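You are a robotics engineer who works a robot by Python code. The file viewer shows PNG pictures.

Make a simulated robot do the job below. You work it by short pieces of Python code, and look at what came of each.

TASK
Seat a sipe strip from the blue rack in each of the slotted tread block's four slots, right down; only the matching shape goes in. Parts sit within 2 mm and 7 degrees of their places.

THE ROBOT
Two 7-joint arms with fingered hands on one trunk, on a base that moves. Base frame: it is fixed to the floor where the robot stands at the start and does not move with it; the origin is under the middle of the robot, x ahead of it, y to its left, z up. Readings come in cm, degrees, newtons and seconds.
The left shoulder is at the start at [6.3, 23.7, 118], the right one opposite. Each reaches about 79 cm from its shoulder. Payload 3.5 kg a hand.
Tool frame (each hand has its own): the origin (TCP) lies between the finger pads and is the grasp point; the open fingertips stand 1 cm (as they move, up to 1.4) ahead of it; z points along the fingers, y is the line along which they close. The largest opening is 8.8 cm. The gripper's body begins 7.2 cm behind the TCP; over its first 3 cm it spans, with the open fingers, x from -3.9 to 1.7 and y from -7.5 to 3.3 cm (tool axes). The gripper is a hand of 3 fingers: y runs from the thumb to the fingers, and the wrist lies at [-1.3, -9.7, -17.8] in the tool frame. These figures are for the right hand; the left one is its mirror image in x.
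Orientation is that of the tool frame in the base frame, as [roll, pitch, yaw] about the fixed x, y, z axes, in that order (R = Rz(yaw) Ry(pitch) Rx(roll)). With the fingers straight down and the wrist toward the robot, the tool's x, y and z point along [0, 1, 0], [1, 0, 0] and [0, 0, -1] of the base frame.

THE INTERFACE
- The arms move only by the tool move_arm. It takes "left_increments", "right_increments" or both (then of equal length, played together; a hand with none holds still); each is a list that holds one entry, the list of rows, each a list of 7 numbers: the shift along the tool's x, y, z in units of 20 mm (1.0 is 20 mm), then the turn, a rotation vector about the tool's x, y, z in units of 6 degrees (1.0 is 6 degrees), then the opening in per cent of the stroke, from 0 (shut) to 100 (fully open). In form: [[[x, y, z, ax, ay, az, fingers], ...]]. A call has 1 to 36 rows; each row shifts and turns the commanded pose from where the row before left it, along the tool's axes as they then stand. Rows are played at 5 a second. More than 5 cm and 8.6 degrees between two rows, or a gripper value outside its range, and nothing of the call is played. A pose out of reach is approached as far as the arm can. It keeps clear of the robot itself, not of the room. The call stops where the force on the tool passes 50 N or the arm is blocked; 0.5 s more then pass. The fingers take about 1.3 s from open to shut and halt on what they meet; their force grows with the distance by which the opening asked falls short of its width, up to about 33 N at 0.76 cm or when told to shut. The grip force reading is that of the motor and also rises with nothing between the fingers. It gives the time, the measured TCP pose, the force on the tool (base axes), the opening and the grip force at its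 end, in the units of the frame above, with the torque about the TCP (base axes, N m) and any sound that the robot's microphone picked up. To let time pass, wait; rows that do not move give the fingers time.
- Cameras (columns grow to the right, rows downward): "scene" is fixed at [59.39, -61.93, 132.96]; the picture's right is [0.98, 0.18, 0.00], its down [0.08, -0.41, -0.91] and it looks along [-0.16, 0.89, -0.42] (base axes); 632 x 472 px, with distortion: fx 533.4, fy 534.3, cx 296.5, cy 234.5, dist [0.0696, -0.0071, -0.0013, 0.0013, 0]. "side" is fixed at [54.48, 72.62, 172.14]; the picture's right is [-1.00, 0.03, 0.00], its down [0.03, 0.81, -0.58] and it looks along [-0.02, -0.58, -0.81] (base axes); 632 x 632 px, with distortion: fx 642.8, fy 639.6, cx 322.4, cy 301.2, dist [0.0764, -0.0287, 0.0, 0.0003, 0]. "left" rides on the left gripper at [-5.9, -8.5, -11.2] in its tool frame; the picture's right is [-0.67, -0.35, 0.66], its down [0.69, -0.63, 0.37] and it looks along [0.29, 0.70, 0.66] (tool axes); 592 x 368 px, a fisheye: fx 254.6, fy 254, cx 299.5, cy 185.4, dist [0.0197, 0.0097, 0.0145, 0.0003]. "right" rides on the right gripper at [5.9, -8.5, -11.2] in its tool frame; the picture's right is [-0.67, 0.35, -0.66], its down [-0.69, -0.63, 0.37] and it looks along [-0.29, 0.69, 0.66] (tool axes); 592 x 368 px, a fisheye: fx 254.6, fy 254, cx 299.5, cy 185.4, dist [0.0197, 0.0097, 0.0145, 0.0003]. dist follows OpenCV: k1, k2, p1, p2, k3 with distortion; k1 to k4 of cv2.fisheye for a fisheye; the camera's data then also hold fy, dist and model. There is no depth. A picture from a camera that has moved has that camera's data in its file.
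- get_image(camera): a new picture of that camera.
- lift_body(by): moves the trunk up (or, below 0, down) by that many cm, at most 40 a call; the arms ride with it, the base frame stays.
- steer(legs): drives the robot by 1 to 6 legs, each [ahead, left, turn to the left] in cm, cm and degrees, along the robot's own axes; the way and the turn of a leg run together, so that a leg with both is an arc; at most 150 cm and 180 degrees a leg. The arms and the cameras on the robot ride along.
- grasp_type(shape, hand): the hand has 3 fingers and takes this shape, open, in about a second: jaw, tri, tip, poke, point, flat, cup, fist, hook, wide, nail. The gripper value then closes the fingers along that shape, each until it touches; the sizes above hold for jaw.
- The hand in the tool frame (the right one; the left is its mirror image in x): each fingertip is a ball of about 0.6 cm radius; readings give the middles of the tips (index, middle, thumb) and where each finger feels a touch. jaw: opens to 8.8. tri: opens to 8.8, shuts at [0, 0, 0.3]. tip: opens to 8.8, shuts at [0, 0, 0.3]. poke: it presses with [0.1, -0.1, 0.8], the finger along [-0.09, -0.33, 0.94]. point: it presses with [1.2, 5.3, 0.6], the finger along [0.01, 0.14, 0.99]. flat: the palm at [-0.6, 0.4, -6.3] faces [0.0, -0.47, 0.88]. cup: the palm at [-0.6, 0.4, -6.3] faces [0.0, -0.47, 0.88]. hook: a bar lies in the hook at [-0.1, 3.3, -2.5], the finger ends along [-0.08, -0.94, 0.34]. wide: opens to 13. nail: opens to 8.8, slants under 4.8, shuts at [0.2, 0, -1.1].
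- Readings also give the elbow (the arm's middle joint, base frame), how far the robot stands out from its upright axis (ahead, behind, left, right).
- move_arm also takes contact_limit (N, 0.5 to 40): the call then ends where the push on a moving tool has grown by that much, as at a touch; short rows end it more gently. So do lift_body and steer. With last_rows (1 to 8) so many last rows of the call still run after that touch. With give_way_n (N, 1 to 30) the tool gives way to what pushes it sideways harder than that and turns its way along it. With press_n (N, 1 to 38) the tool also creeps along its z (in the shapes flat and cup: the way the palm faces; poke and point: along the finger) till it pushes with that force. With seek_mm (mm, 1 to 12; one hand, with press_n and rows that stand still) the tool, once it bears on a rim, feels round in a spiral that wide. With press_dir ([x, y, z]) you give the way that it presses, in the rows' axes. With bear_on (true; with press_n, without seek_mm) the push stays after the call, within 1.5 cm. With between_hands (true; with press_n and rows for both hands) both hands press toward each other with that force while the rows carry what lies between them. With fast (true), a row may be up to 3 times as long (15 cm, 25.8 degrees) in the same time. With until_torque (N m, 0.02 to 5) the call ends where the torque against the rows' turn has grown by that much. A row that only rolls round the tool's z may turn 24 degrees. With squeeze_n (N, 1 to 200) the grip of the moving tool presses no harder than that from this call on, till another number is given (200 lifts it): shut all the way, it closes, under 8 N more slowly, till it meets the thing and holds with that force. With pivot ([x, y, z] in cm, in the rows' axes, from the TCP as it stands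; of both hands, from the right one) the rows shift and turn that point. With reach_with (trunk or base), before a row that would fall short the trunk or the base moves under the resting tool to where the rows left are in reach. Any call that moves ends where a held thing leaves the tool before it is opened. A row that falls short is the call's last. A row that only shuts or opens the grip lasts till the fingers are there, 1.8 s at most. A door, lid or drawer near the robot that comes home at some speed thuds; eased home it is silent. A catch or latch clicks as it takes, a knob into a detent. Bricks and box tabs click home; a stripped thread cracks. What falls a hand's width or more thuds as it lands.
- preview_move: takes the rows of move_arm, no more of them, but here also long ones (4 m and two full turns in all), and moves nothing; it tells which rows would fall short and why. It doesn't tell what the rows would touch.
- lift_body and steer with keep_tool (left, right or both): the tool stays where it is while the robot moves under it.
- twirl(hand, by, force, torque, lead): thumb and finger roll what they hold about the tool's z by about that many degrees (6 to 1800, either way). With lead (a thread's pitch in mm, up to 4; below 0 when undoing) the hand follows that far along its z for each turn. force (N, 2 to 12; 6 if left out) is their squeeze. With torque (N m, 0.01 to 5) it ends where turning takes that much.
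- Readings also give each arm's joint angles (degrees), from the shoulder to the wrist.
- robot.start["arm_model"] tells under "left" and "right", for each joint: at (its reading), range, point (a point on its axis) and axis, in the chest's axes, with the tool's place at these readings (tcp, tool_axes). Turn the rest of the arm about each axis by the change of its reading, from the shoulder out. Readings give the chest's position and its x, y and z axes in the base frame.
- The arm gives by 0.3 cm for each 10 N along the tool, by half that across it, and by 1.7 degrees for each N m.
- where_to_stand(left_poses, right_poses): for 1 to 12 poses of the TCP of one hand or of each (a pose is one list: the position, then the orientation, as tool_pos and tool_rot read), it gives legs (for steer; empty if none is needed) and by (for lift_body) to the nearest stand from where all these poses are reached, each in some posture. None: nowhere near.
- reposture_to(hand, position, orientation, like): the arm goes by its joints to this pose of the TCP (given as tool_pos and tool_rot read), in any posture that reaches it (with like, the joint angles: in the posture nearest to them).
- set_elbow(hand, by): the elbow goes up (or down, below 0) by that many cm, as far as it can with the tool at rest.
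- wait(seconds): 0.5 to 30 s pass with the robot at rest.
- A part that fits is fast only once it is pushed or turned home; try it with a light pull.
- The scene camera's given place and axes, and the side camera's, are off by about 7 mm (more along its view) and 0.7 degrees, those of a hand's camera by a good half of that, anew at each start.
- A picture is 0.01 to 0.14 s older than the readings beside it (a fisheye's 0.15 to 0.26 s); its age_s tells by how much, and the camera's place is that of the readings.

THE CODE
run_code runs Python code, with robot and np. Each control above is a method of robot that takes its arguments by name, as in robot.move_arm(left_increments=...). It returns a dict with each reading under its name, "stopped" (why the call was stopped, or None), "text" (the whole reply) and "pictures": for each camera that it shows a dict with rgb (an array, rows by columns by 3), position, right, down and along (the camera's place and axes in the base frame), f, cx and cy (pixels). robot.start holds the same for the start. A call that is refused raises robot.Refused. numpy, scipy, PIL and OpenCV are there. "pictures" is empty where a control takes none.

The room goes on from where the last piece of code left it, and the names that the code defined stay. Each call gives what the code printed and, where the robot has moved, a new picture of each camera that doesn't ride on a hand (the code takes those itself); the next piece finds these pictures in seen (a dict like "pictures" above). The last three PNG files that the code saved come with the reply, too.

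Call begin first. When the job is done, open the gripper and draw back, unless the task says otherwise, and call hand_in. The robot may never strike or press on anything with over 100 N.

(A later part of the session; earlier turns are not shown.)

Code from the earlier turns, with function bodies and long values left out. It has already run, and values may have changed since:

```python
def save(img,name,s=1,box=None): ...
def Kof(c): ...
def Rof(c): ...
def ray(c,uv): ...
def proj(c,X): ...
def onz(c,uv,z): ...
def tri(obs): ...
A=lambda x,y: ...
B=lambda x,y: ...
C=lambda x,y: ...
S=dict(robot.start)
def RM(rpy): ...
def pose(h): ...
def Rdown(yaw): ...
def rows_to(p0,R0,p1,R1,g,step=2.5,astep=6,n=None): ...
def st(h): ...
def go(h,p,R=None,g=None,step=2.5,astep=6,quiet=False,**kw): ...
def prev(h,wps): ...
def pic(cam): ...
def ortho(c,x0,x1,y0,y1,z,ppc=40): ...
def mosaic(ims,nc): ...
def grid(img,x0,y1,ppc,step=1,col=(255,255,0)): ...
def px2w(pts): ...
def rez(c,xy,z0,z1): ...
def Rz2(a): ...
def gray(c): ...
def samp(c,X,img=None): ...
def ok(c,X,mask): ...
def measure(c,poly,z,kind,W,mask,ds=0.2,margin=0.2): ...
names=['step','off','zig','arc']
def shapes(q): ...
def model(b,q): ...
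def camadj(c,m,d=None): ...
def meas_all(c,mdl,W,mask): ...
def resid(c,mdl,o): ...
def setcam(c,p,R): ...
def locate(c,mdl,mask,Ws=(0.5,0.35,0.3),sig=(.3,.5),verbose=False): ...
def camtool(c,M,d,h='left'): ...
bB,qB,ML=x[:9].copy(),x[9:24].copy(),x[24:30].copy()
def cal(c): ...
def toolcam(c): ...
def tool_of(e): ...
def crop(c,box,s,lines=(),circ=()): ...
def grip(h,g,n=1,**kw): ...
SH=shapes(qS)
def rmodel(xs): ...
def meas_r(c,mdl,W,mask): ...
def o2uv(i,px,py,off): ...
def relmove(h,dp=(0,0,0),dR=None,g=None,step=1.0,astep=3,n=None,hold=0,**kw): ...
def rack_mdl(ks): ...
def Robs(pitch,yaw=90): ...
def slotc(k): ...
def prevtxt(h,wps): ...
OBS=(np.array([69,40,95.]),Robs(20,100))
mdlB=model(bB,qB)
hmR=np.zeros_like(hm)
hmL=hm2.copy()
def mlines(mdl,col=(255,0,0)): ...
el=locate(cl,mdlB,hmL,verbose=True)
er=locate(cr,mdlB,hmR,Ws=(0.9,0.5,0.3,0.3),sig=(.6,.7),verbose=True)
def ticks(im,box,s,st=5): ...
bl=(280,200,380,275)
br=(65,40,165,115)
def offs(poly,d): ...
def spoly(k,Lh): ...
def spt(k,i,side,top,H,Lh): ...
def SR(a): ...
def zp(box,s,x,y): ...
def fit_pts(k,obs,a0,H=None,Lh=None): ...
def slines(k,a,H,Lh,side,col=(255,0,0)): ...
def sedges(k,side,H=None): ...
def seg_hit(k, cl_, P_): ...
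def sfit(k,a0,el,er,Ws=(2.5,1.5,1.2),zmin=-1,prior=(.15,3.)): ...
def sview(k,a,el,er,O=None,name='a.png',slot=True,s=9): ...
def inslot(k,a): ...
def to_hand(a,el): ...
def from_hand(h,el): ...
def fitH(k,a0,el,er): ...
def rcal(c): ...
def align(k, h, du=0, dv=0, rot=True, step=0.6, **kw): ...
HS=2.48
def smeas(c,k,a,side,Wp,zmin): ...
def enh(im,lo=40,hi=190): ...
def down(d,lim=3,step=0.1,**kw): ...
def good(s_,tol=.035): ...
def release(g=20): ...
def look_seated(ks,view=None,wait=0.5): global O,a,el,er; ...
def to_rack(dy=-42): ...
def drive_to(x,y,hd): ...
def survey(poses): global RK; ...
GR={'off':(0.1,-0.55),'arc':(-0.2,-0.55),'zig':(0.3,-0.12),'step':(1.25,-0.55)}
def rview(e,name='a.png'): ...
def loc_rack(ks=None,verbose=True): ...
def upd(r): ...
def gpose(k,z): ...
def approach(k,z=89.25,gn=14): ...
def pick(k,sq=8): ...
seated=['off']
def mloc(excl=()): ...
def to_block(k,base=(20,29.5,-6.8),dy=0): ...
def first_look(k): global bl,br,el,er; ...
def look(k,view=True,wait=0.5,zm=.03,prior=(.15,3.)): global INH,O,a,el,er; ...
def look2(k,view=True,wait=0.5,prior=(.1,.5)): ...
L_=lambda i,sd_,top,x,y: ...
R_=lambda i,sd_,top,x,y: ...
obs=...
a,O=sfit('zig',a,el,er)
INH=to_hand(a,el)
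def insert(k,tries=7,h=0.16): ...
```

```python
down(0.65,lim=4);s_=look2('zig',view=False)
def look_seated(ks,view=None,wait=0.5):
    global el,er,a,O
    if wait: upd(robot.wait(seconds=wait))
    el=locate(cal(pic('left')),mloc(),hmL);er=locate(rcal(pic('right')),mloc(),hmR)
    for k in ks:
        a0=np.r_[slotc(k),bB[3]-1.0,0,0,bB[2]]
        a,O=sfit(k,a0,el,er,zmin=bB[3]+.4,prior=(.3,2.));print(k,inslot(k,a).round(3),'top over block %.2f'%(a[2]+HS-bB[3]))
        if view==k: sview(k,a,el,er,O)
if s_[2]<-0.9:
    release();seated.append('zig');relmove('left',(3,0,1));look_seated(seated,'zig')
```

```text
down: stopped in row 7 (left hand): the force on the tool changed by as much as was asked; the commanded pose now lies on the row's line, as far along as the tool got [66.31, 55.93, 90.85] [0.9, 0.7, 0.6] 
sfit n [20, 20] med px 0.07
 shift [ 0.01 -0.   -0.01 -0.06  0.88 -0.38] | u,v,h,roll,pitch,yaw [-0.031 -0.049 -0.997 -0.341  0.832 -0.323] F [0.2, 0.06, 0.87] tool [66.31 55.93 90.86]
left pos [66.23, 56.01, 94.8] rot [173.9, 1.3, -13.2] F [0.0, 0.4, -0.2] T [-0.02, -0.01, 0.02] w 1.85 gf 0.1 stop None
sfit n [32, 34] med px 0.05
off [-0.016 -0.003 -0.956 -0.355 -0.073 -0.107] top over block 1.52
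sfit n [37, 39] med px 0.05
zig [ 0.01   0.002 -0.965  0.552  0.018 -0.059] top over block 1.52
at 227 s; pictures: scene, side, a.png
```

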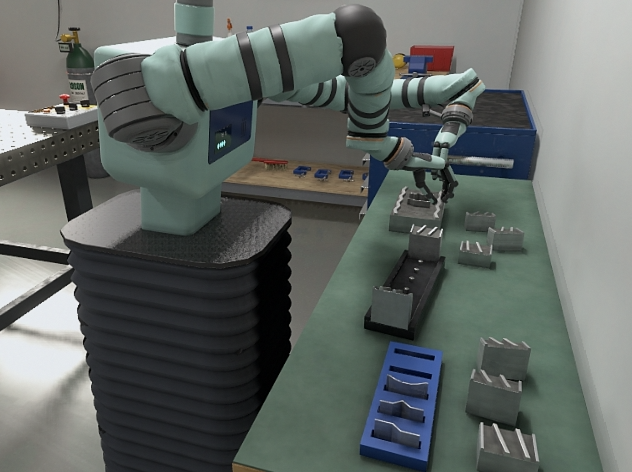

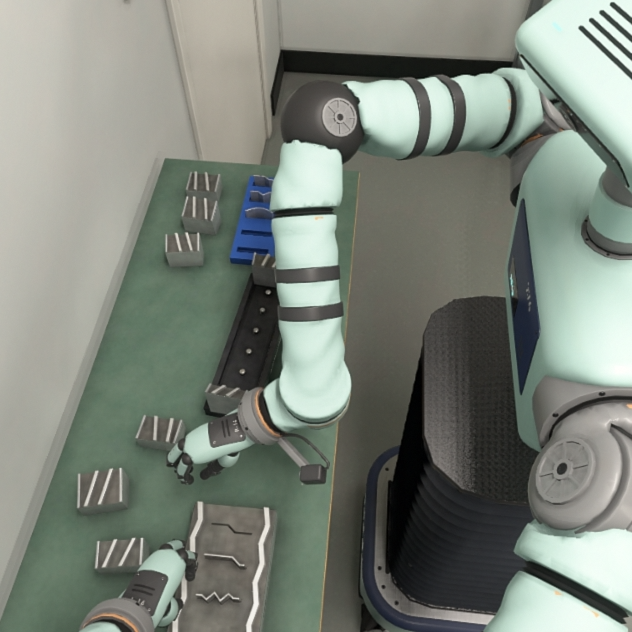

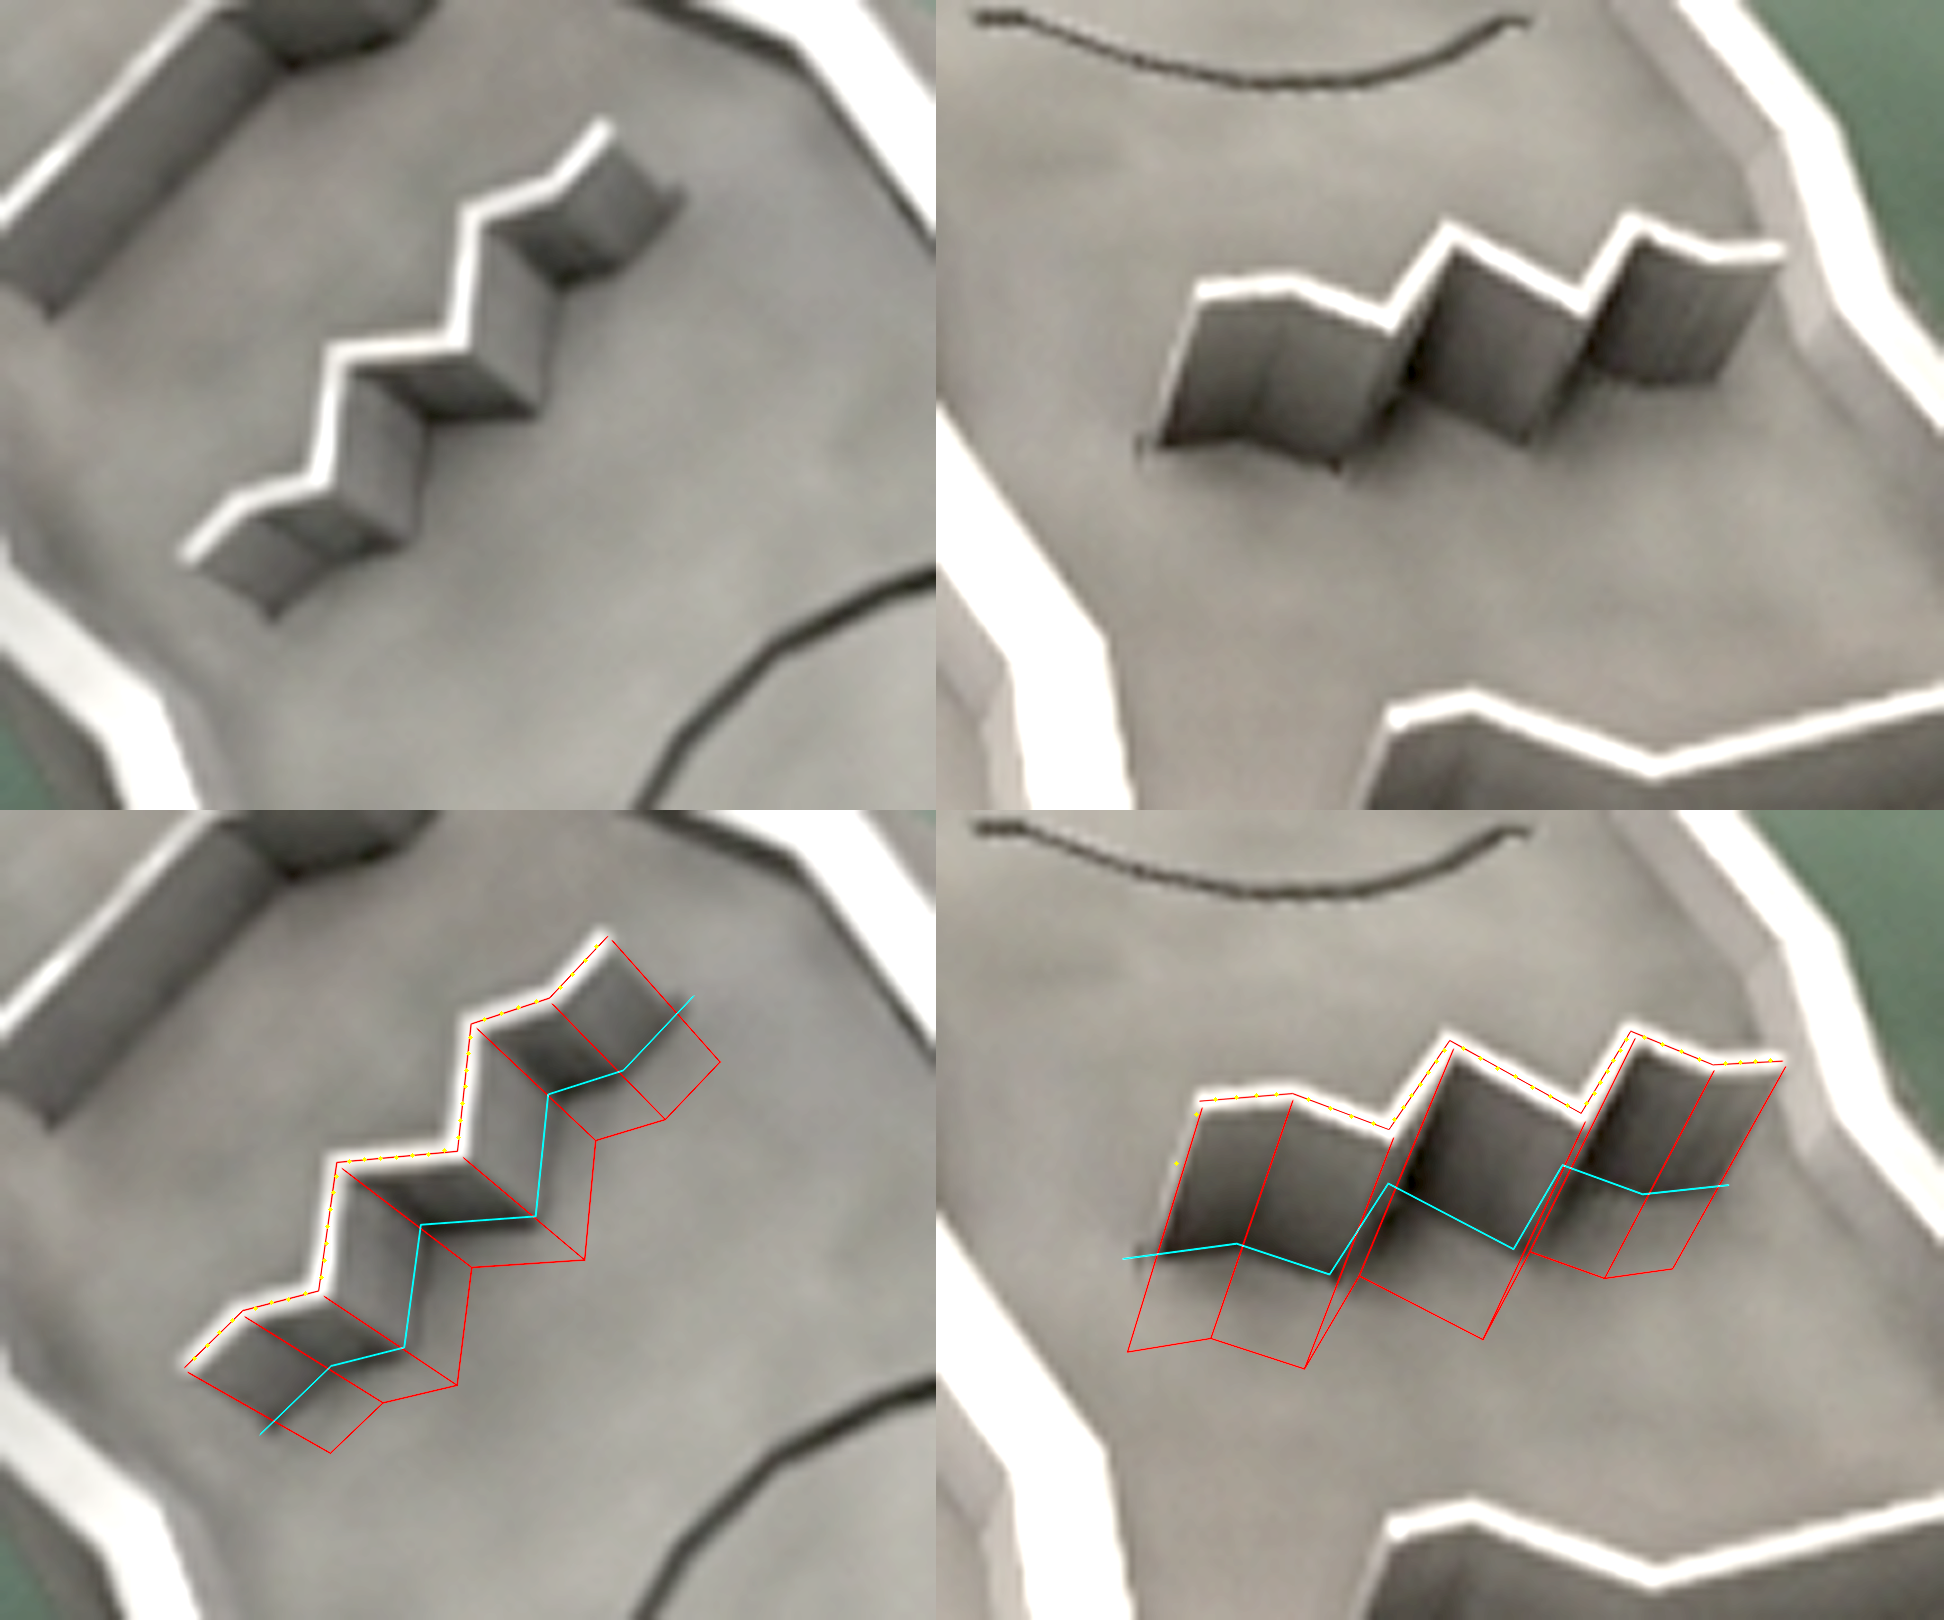

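```python
to_rack()
Vs=survey([([66,-7,97],Rdown(-8)),([65,-13,96],Rdown(-8)),([66,-10,96],Rdown(15))])
GR['arc']=(-0.2,-0.5)
e=approach('arc',gn=16)
```

```text
base [15.63, -12.57, -6.6] None
step [ 61.672 -14.825  -8.281  89.524] moved [ 0.02 -0.1  -0.05  0.  ]
V [ 62.244 -10.892  -8.267  89.524] moved [ 0.03 -0.1  -0.01  0.  ]
arc [62.823 -6.956 -7.891 89.517] moved [ 0.04 -0.1  -0.09 -0.  ]
[56, 60, 60] 0.053714057420468204
left pos [62.53, -7.41, 91.76] rot [-179.8, 0.0, -7.8] F [0.7, 0.3, -0.3] T [0.05, 0.03, 0.04] w 2.21 gf 0.0 stop None
rack loc n 19 d [ 0.026  0.006  0.031 -0.017 -0.01   0.004] tool [62.59  -7.305 91.801] [-179.84    -0.115   -7.828]
rack loc n 12 d [-0.029 -0.047  0.06  -0.038  0.005 -0.009] tool [62.709 -7.627 89.22 ] [179.635  -0.201  -7.935]
want [62.556 -7.424 89.25 ]
rack loc n 10 d [-0.092 -0.071  0.031 -0.029  0.021 -0.024] tool [62.641 -7.65  89.198] [179.645  -0.185  -7.946]
at 250 s; pictures: scene, side, a.png
```

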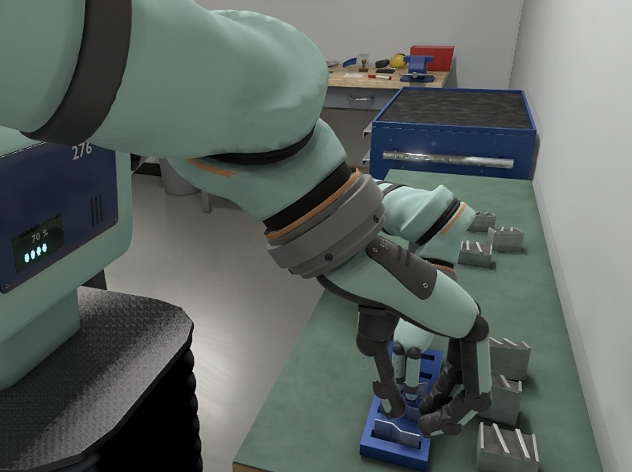

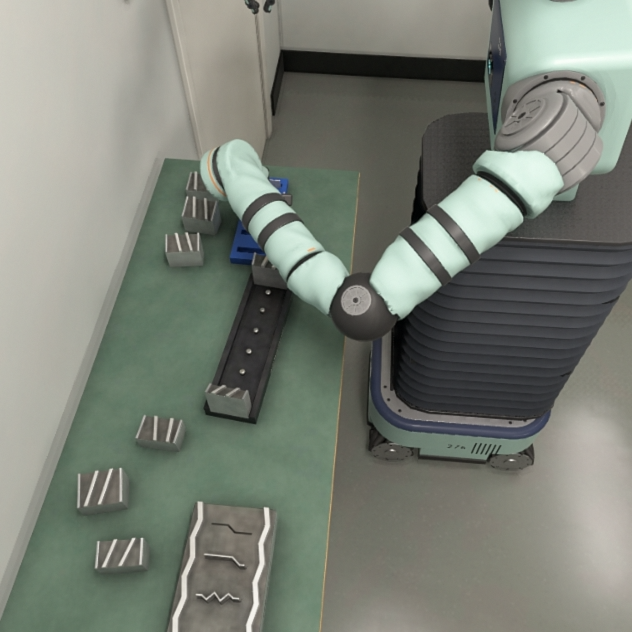

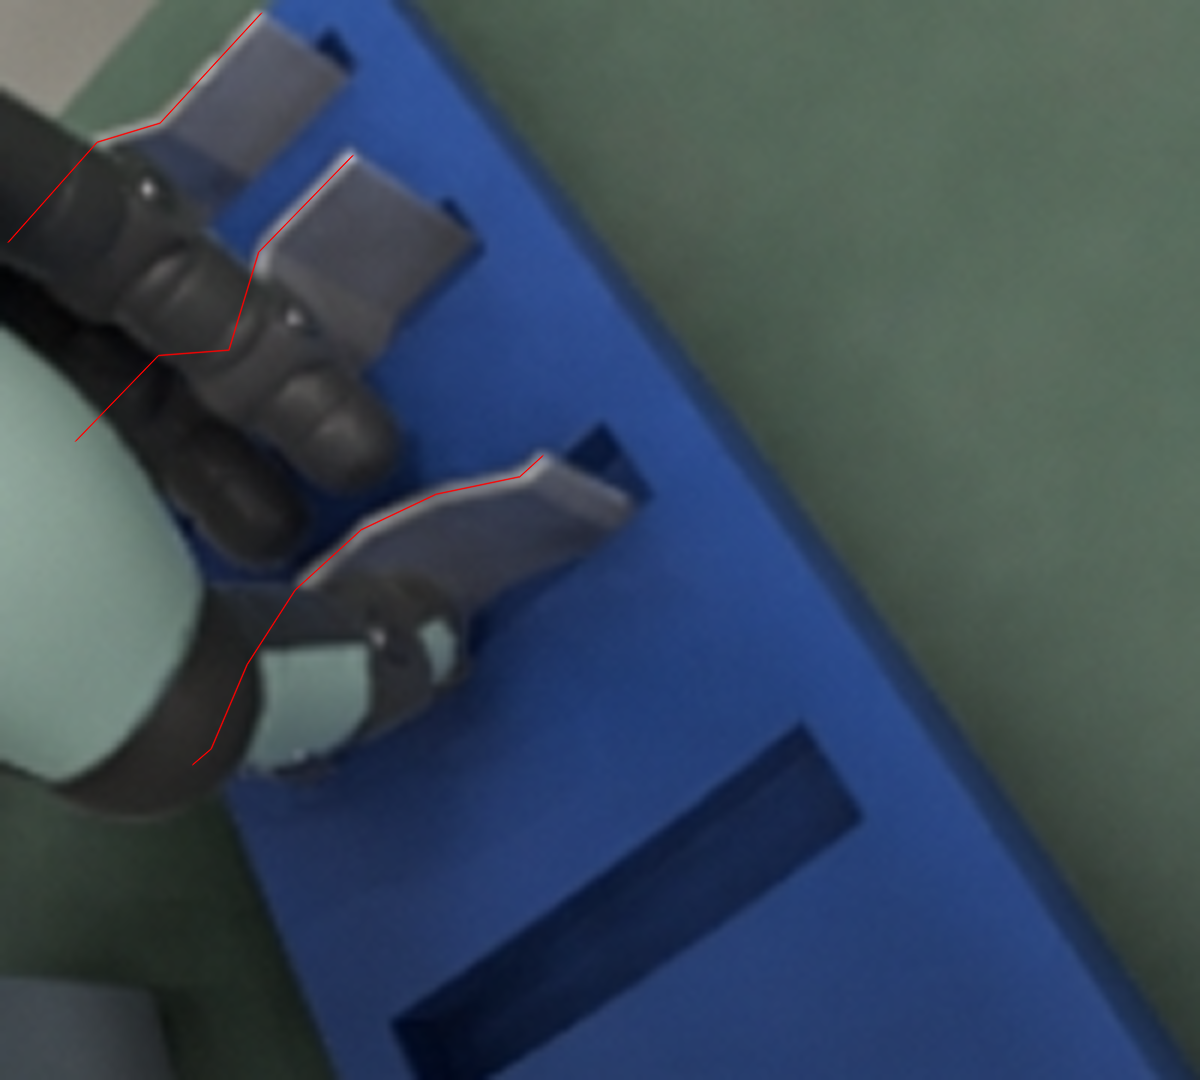

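```python
relmove('left',(-0.07,0.17,0.05));e=loc_rack()
c0,c1=pick('arc')
```

```text
few obs
rack loc n 4 d [0. 0. 0. 0. 0. 0.] tool [62.652 -7.343 89.129] [179.706  -0.148  -7.926]
[[-0.45, 0.48, 0.39], [0.92, 0.51, 0.35], [-0.02, -0.4, 0.18]] [[-0.37, 0.13, 0.28], [0.68, 0.14, 0.29], [-0.02, -0.07, 0.26]] 0.0 8.2 [-0.29, -0.48, 0.0]
left pos [62.63, -7.49, 90.24] rot [179.7, -0.2, -7.9] F [0.2, -0.5, -0.8] T [0.0, -0.01, 0.0] w 0.0 gf 8.2 stop None
left pos [62.46, -7.27, 93.43] rot [179.7, -0.2, -7.9] F [-0.2, 0.4, 0.7] T [0.01, -0.02, 0.0] w 0.0 gf 8.1 stop None
[[-0.57, 0.51, 0.31], [0.92, 0.51, 0.35], [-0.02, -0.4, 0.18]] [[-0.4, 0.01, 0.22], [0.7, 0.19, 0.29], [0.03, 0.0, 0.29]]
at 256 s; pictures: scene, side, a.png
```

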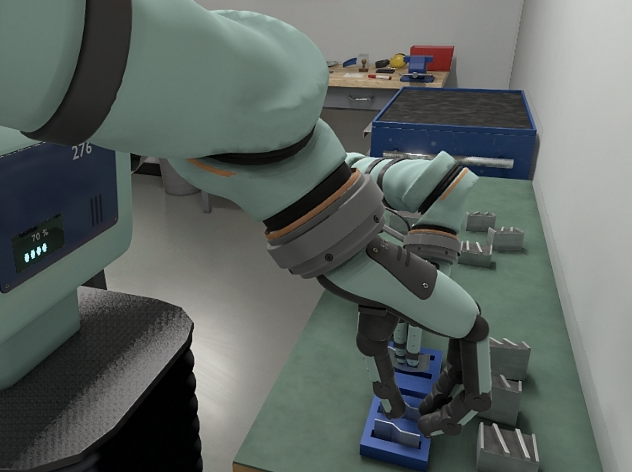

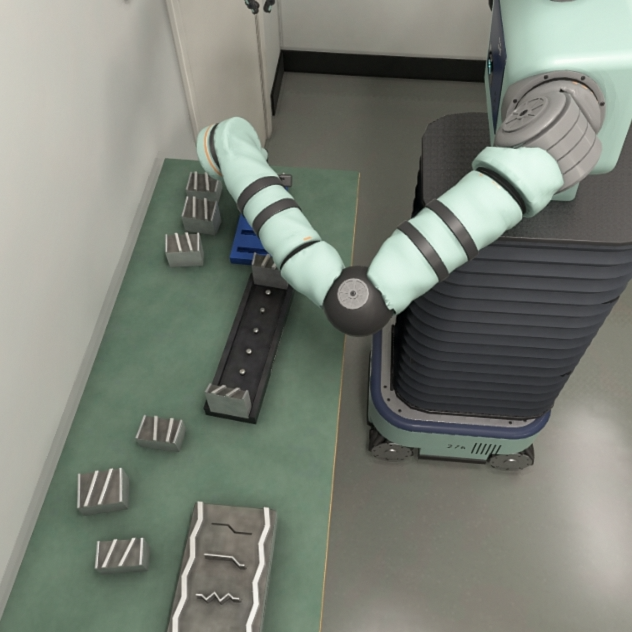

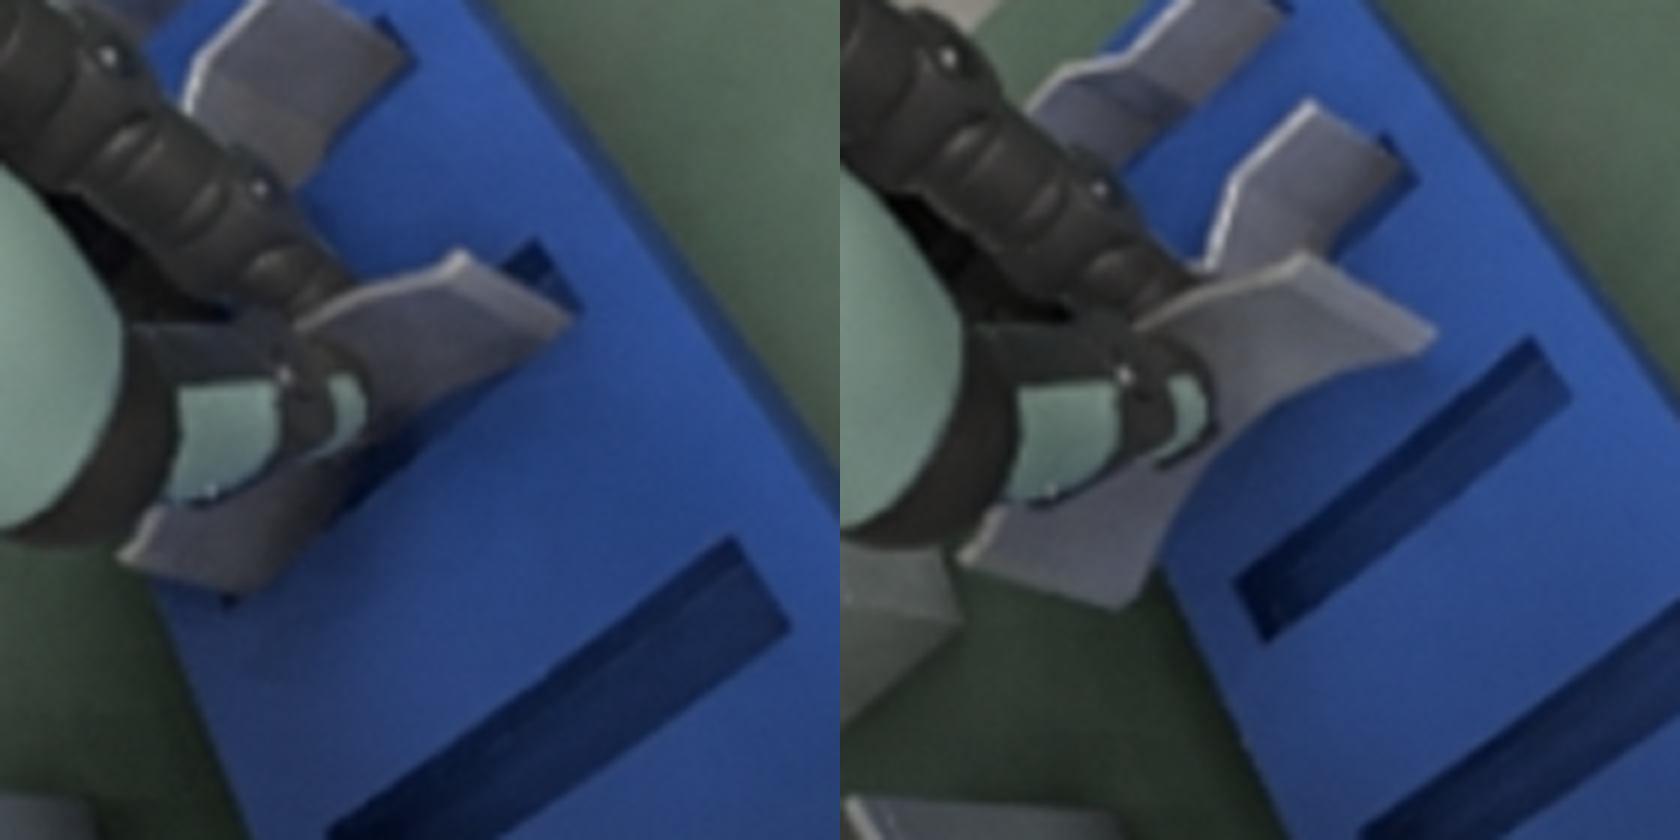

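```python
inrack=['step','V']
def mloc(excl=()):
    m=[m for j,m in enumerate(mdlB) if j>=4 or (names[j] not in seated and names[j] not in excl)]
    return m+[(SH[k]@Rz2(bB[2]).T+slotc(k),bB[3]+1.52,'bright') for k in seated]
to_block('arc',base=(20.5,34.5,-6.8),dy=6.5);first_look('arc')
```

```text
base [20.34, 35.22, -6.3] None
left pos [66.4, 59.45, 95.82] rot [-179.7, 0.2, -7.4] F [0.2, -0.5, -0.4] T [0.01, -0.01, -0.02] w 0.0 gf 7.9 stop None
every row is in reach
right pos [68.89, 46.47, 95.18] rot [160.4, 0.1, 99.9] F [0.5, -0.2, 0.0] T [-0.01, -0.02, -0.04] w 0.64 gf 0.0 stop None
loc n 123 med 0.05408122771058477 d [ 0.095 -0.018 -0.03  -0.105  0.271 -0.004]
loc n 237 med 0.08881104534181918 d [-0.183  0.029 -0.167 -0.128 -0.275 -0.118]
at 276 s; pictures: scene, side, b.png, c.png
```

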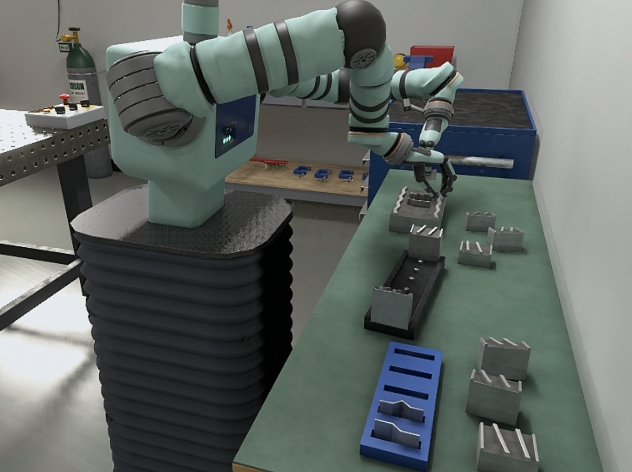

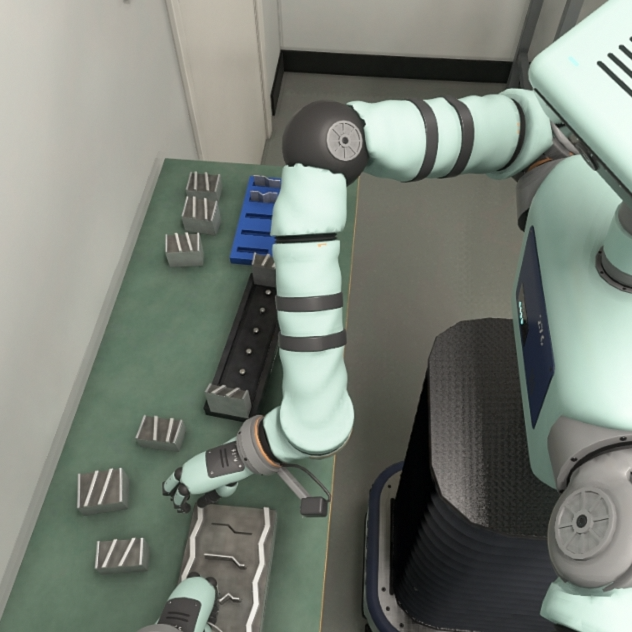

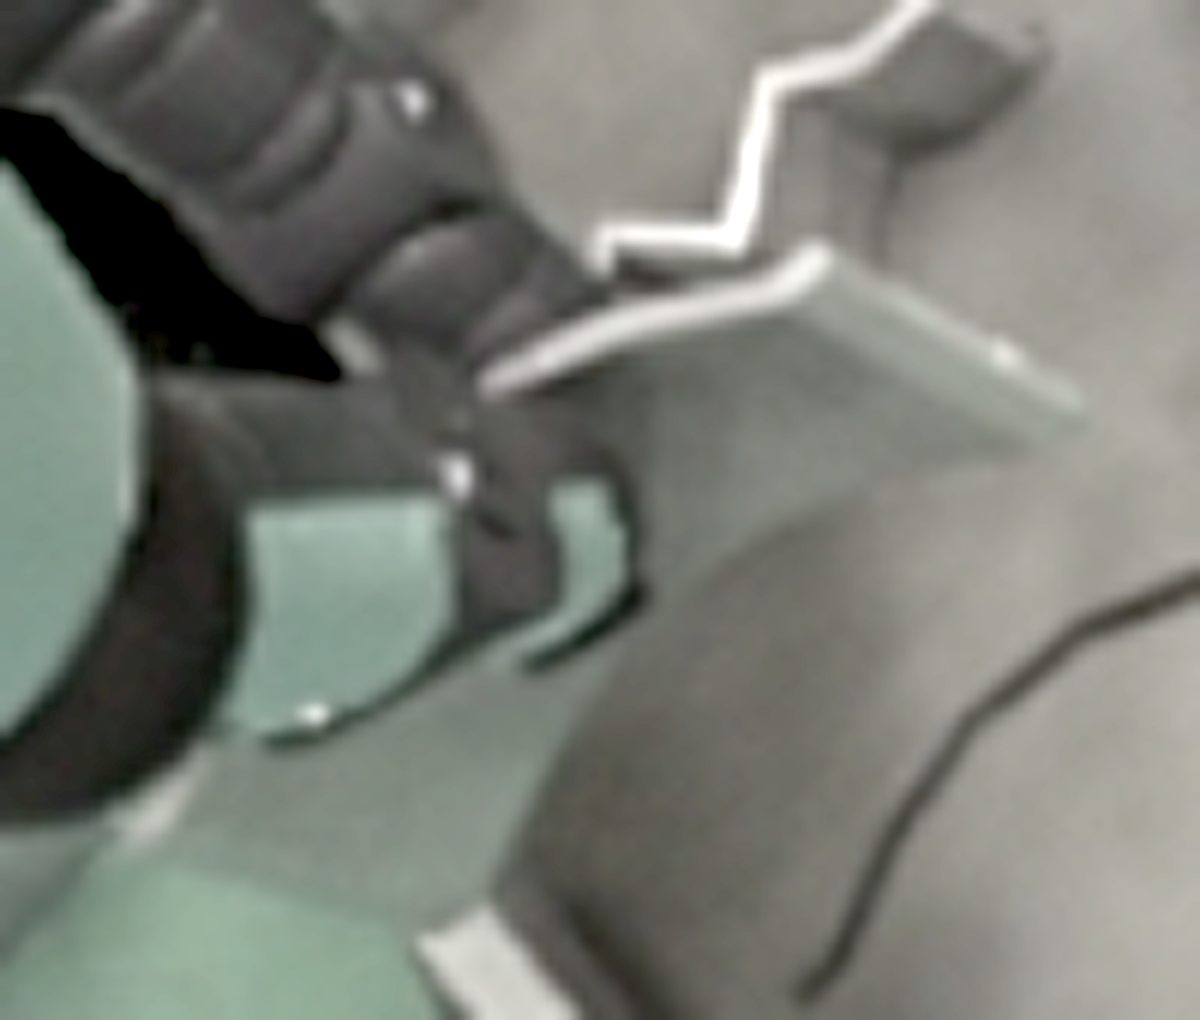

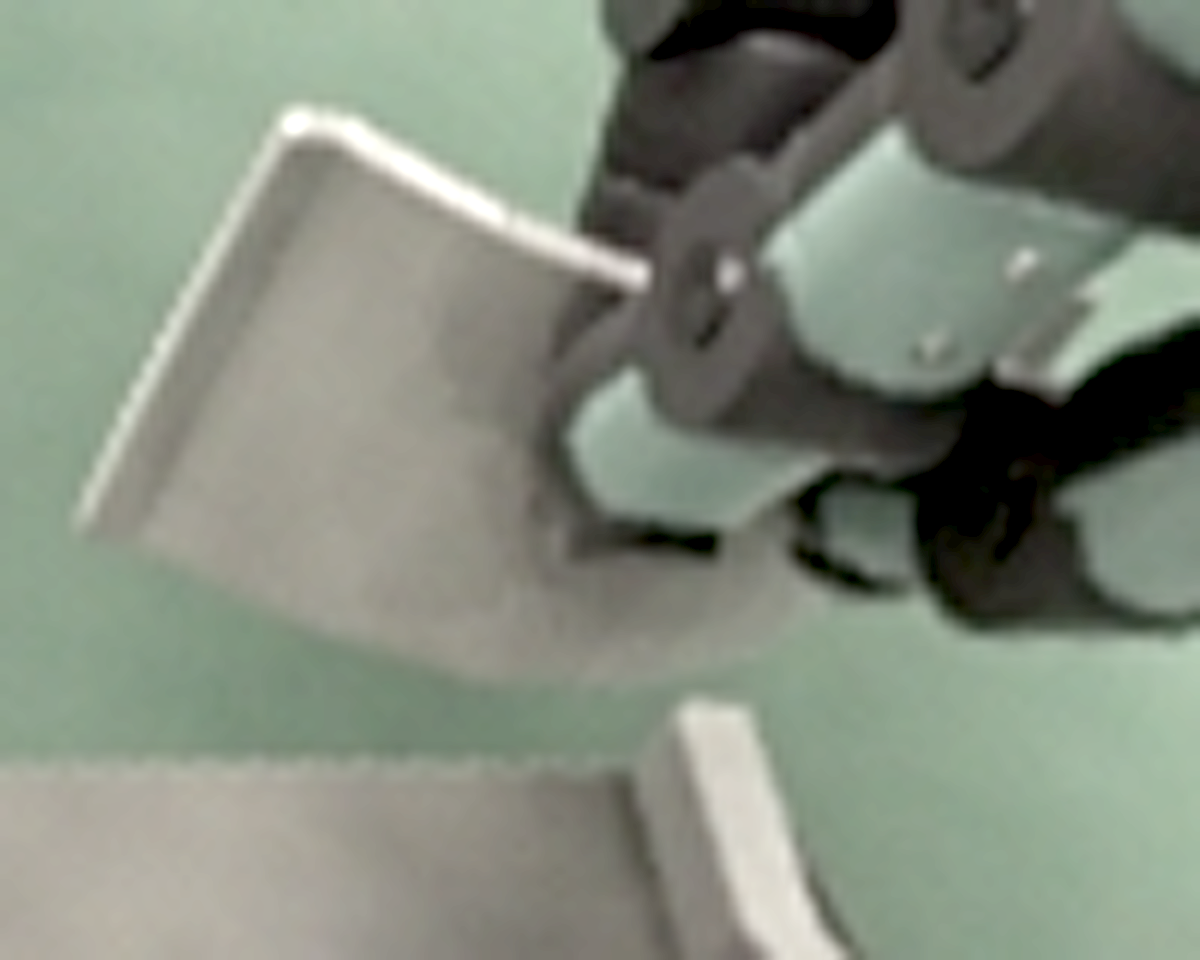

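```python
m0=[m for m in mloc() if m[1]<bB[3]+1]
for nm,c,mk in (('L',el,hmL),('R',er,hmR)):
    e_=locate(c,m0,mk,verbose=True);X=np.r_[slotc('arc'),bB[3]+1];print(nm,proj(c,X)-proj(e_,X))
obs=[L_(0,0,1,822,255),L_(1,0,1,780,290),L_(2,0,1,612,325),L_(7,0,1,132,838),L_(0,1,0,1088,415),L_(1,1,0,1040,452),L_(7,1,0,415,935),
R_(0,0,1,292,120),R_(1,0,1,345,128),R_(2,0,1,505,220),R_(0,-1,0,85,537),R_(1,-1,0,138,540),R_(3,-1,0,470,680)]
a=fit_pts('arc',obs,[66,60,94,0,0,-7]);print(a)
a,O=sfit('arc',a,el,er);print(inslot('arc',a));INH=to_hand(a,el)
align('arc',1.2);look('arc')
```

```text
loc n 109 med 0.04884784822105761 d [ 0.021 -0.012  0.024  0.053  0.075  0.004]
L [-0.031  0.005]
loc n 196 med 0.06559213923684894 d [ 0.003  0.041  0.016 -0.107  0.033 -0.061]
R [-0.009  0.021]
res [[-0.0, -0.0], [-0.2, 0.2], [0.4, -0.1], [-0.6, 0.0], [-0.2, 0.1], [0.3, -0.1], [1.5, -0.2], [-0.4, -0.2], [-0.2, 0.0], [1.9, 0.7], [0.1, 0.1], [-0.2, 0.1], [0.8, -0.6]]
[66.724 59.944 93.493  3.314 -0.066 -8.834  2.481  2.483]
sfit n [51, 45] med px 0.08
[ 0.139 -0.04   3.67   4.008  0.928 -1.905]
sfit n [50, 42] med px 0.08
 shift [-0.04 -0.03 -0.06 -0.04  0.7   0.29] | u,v,h,roll,pitch,yaw [-0.182 -0.042  1.111 -0.138  0.787  0.298] F [-0.19, 0.0, -0.47] tool [66.19 59.7  93.27]
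at 278 s; pictures: scene, side, a.png
```

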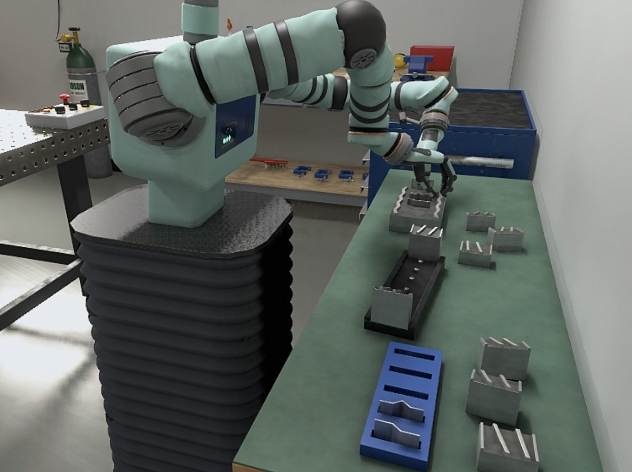

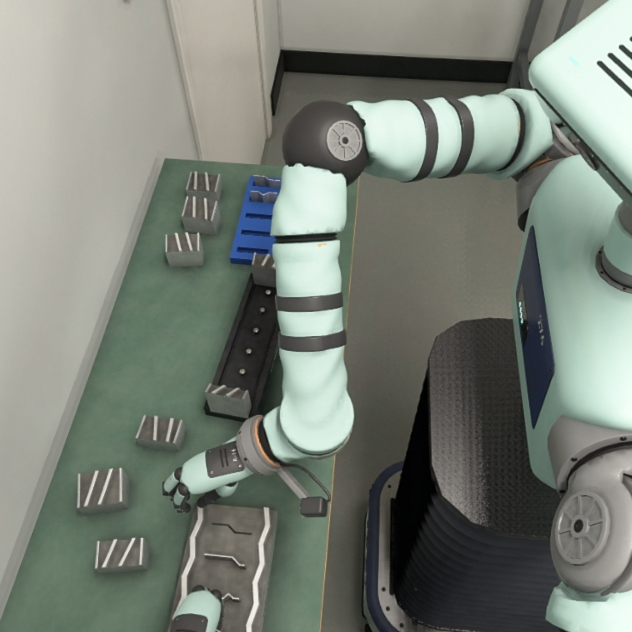

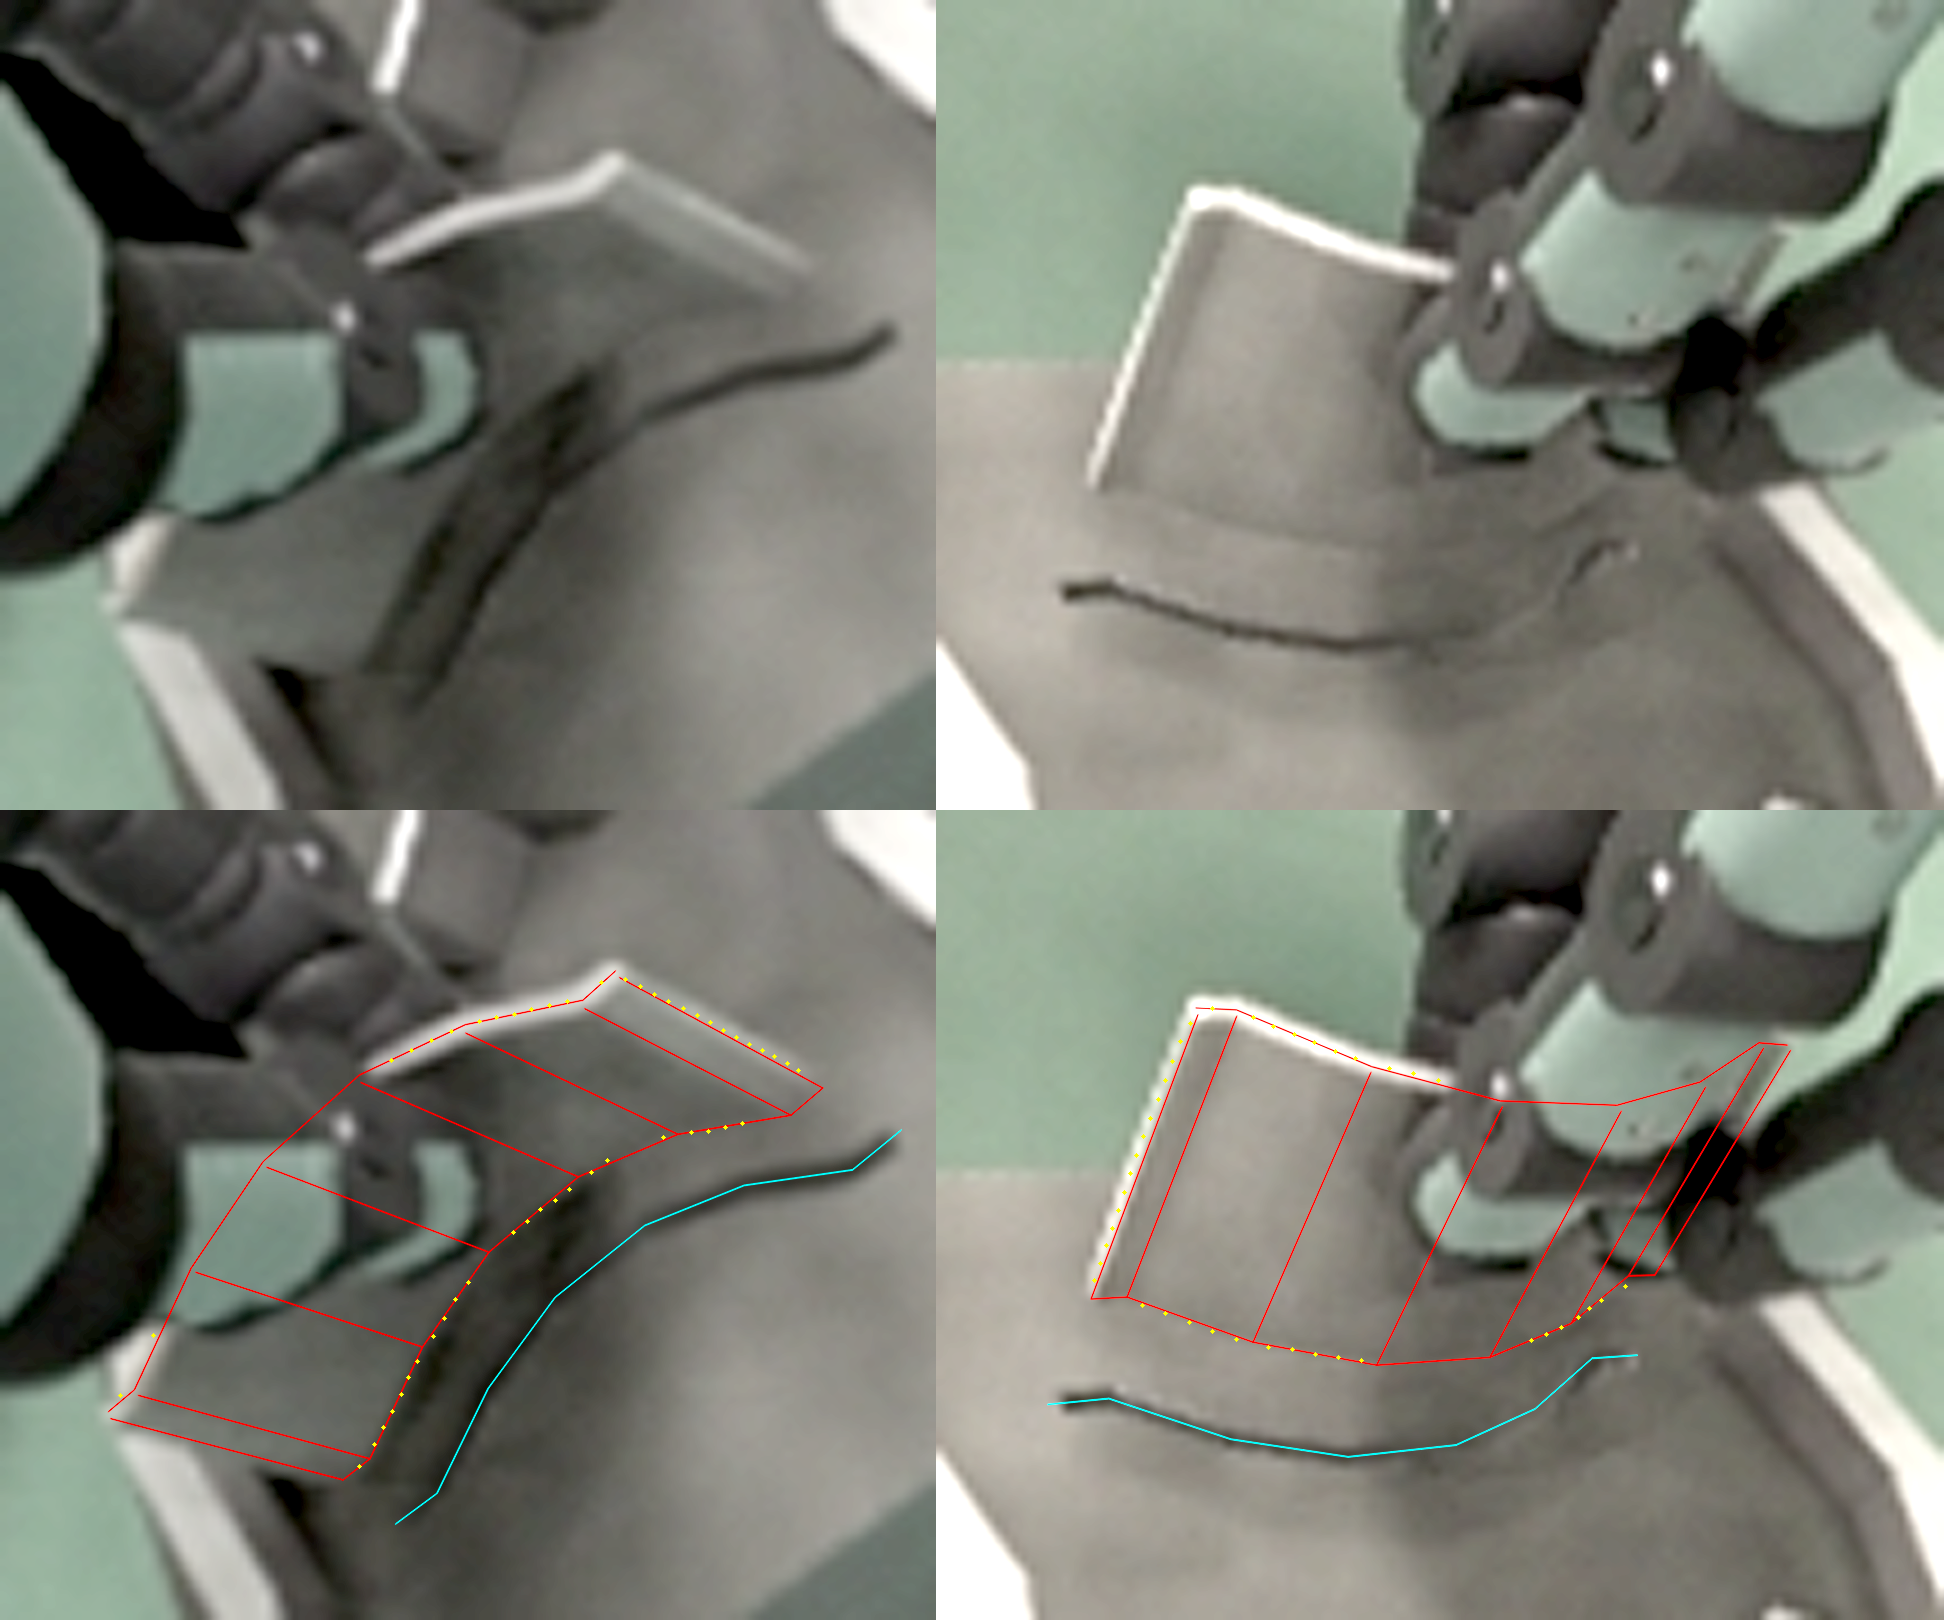

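```python
align('arc',0.9);look('arc',view=False)
s_=insert('arc')
```

```text
sfit n [49, 42] med px 0.06
 shift [ 0.01  0.    0.   -0.14 -0.18  0.28] | u,v,h,roll,pitch,yaw [ 0.115  0.022  0.936 -0.012 -0.254  0.567] F [-0.1, -0.26, -0.29] tool [66.45 59.72 93.09]
sfit n [25, 22] med px 0.06
 shift [-0.    0.02  0.04 -0.13 -0.02  0.21] | u,v,h,roll,pitch,yaw [ 0.03   0.043  0.231 -0.376 -0.264 -0.232] F [-0.3, 0.15, -0.5] tool [66.36 59.75 92.35]
sfit n [25, 22] med px 0.04
 shift [ 0.    0.01  0.01  0.01 -0.03  0.05] | u,v,h,roll,pitch,yaw [-0.037  0.038  0.252  0.042 -0.108  0.327] F [-0.09, -0.01, -0.15] tool [66.3  59.72 92.36]
sfit n [24, 21] med px 0.06
 shift [ 0.01 -0.02 -0.03  0.1  -0.15 -0.02] | u,v,h,roll,pitch,yaw [ 0.056 -0.01   0.091  0.162 -0.032 -0.168] F [-0.35, 0.07, -0.28] tool [66.39 59.69 92.23]
sfit n [26, 21] med px 0.05
 shift [-0.    0.01  0.01  0.01  0.02  0.05] | u,v,h,roll,pitch,yaw [-0.026  0.03   0.111  0.121 -0.071 -0.129] F [0.25, 0.12, 0.3] tool [66.31 59.73 92.24]
down: None [66.29, 59.64, 91.65] [-0.6, 0.0, 0.4] 
sfit n [20, 17] med px 0.06
 shift [ 0.02  0.02  0.02  0.01 -0.42 -0.08] | u,v,h,roll,pitch,yaw [-0.039  0.005 -0.484  0.062 -0.622 -0.235] F [0.16, 0.17, -0.03] tool [66.26 59.69 91.62]
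at 286 s; pictures: scene, side, a.png
```

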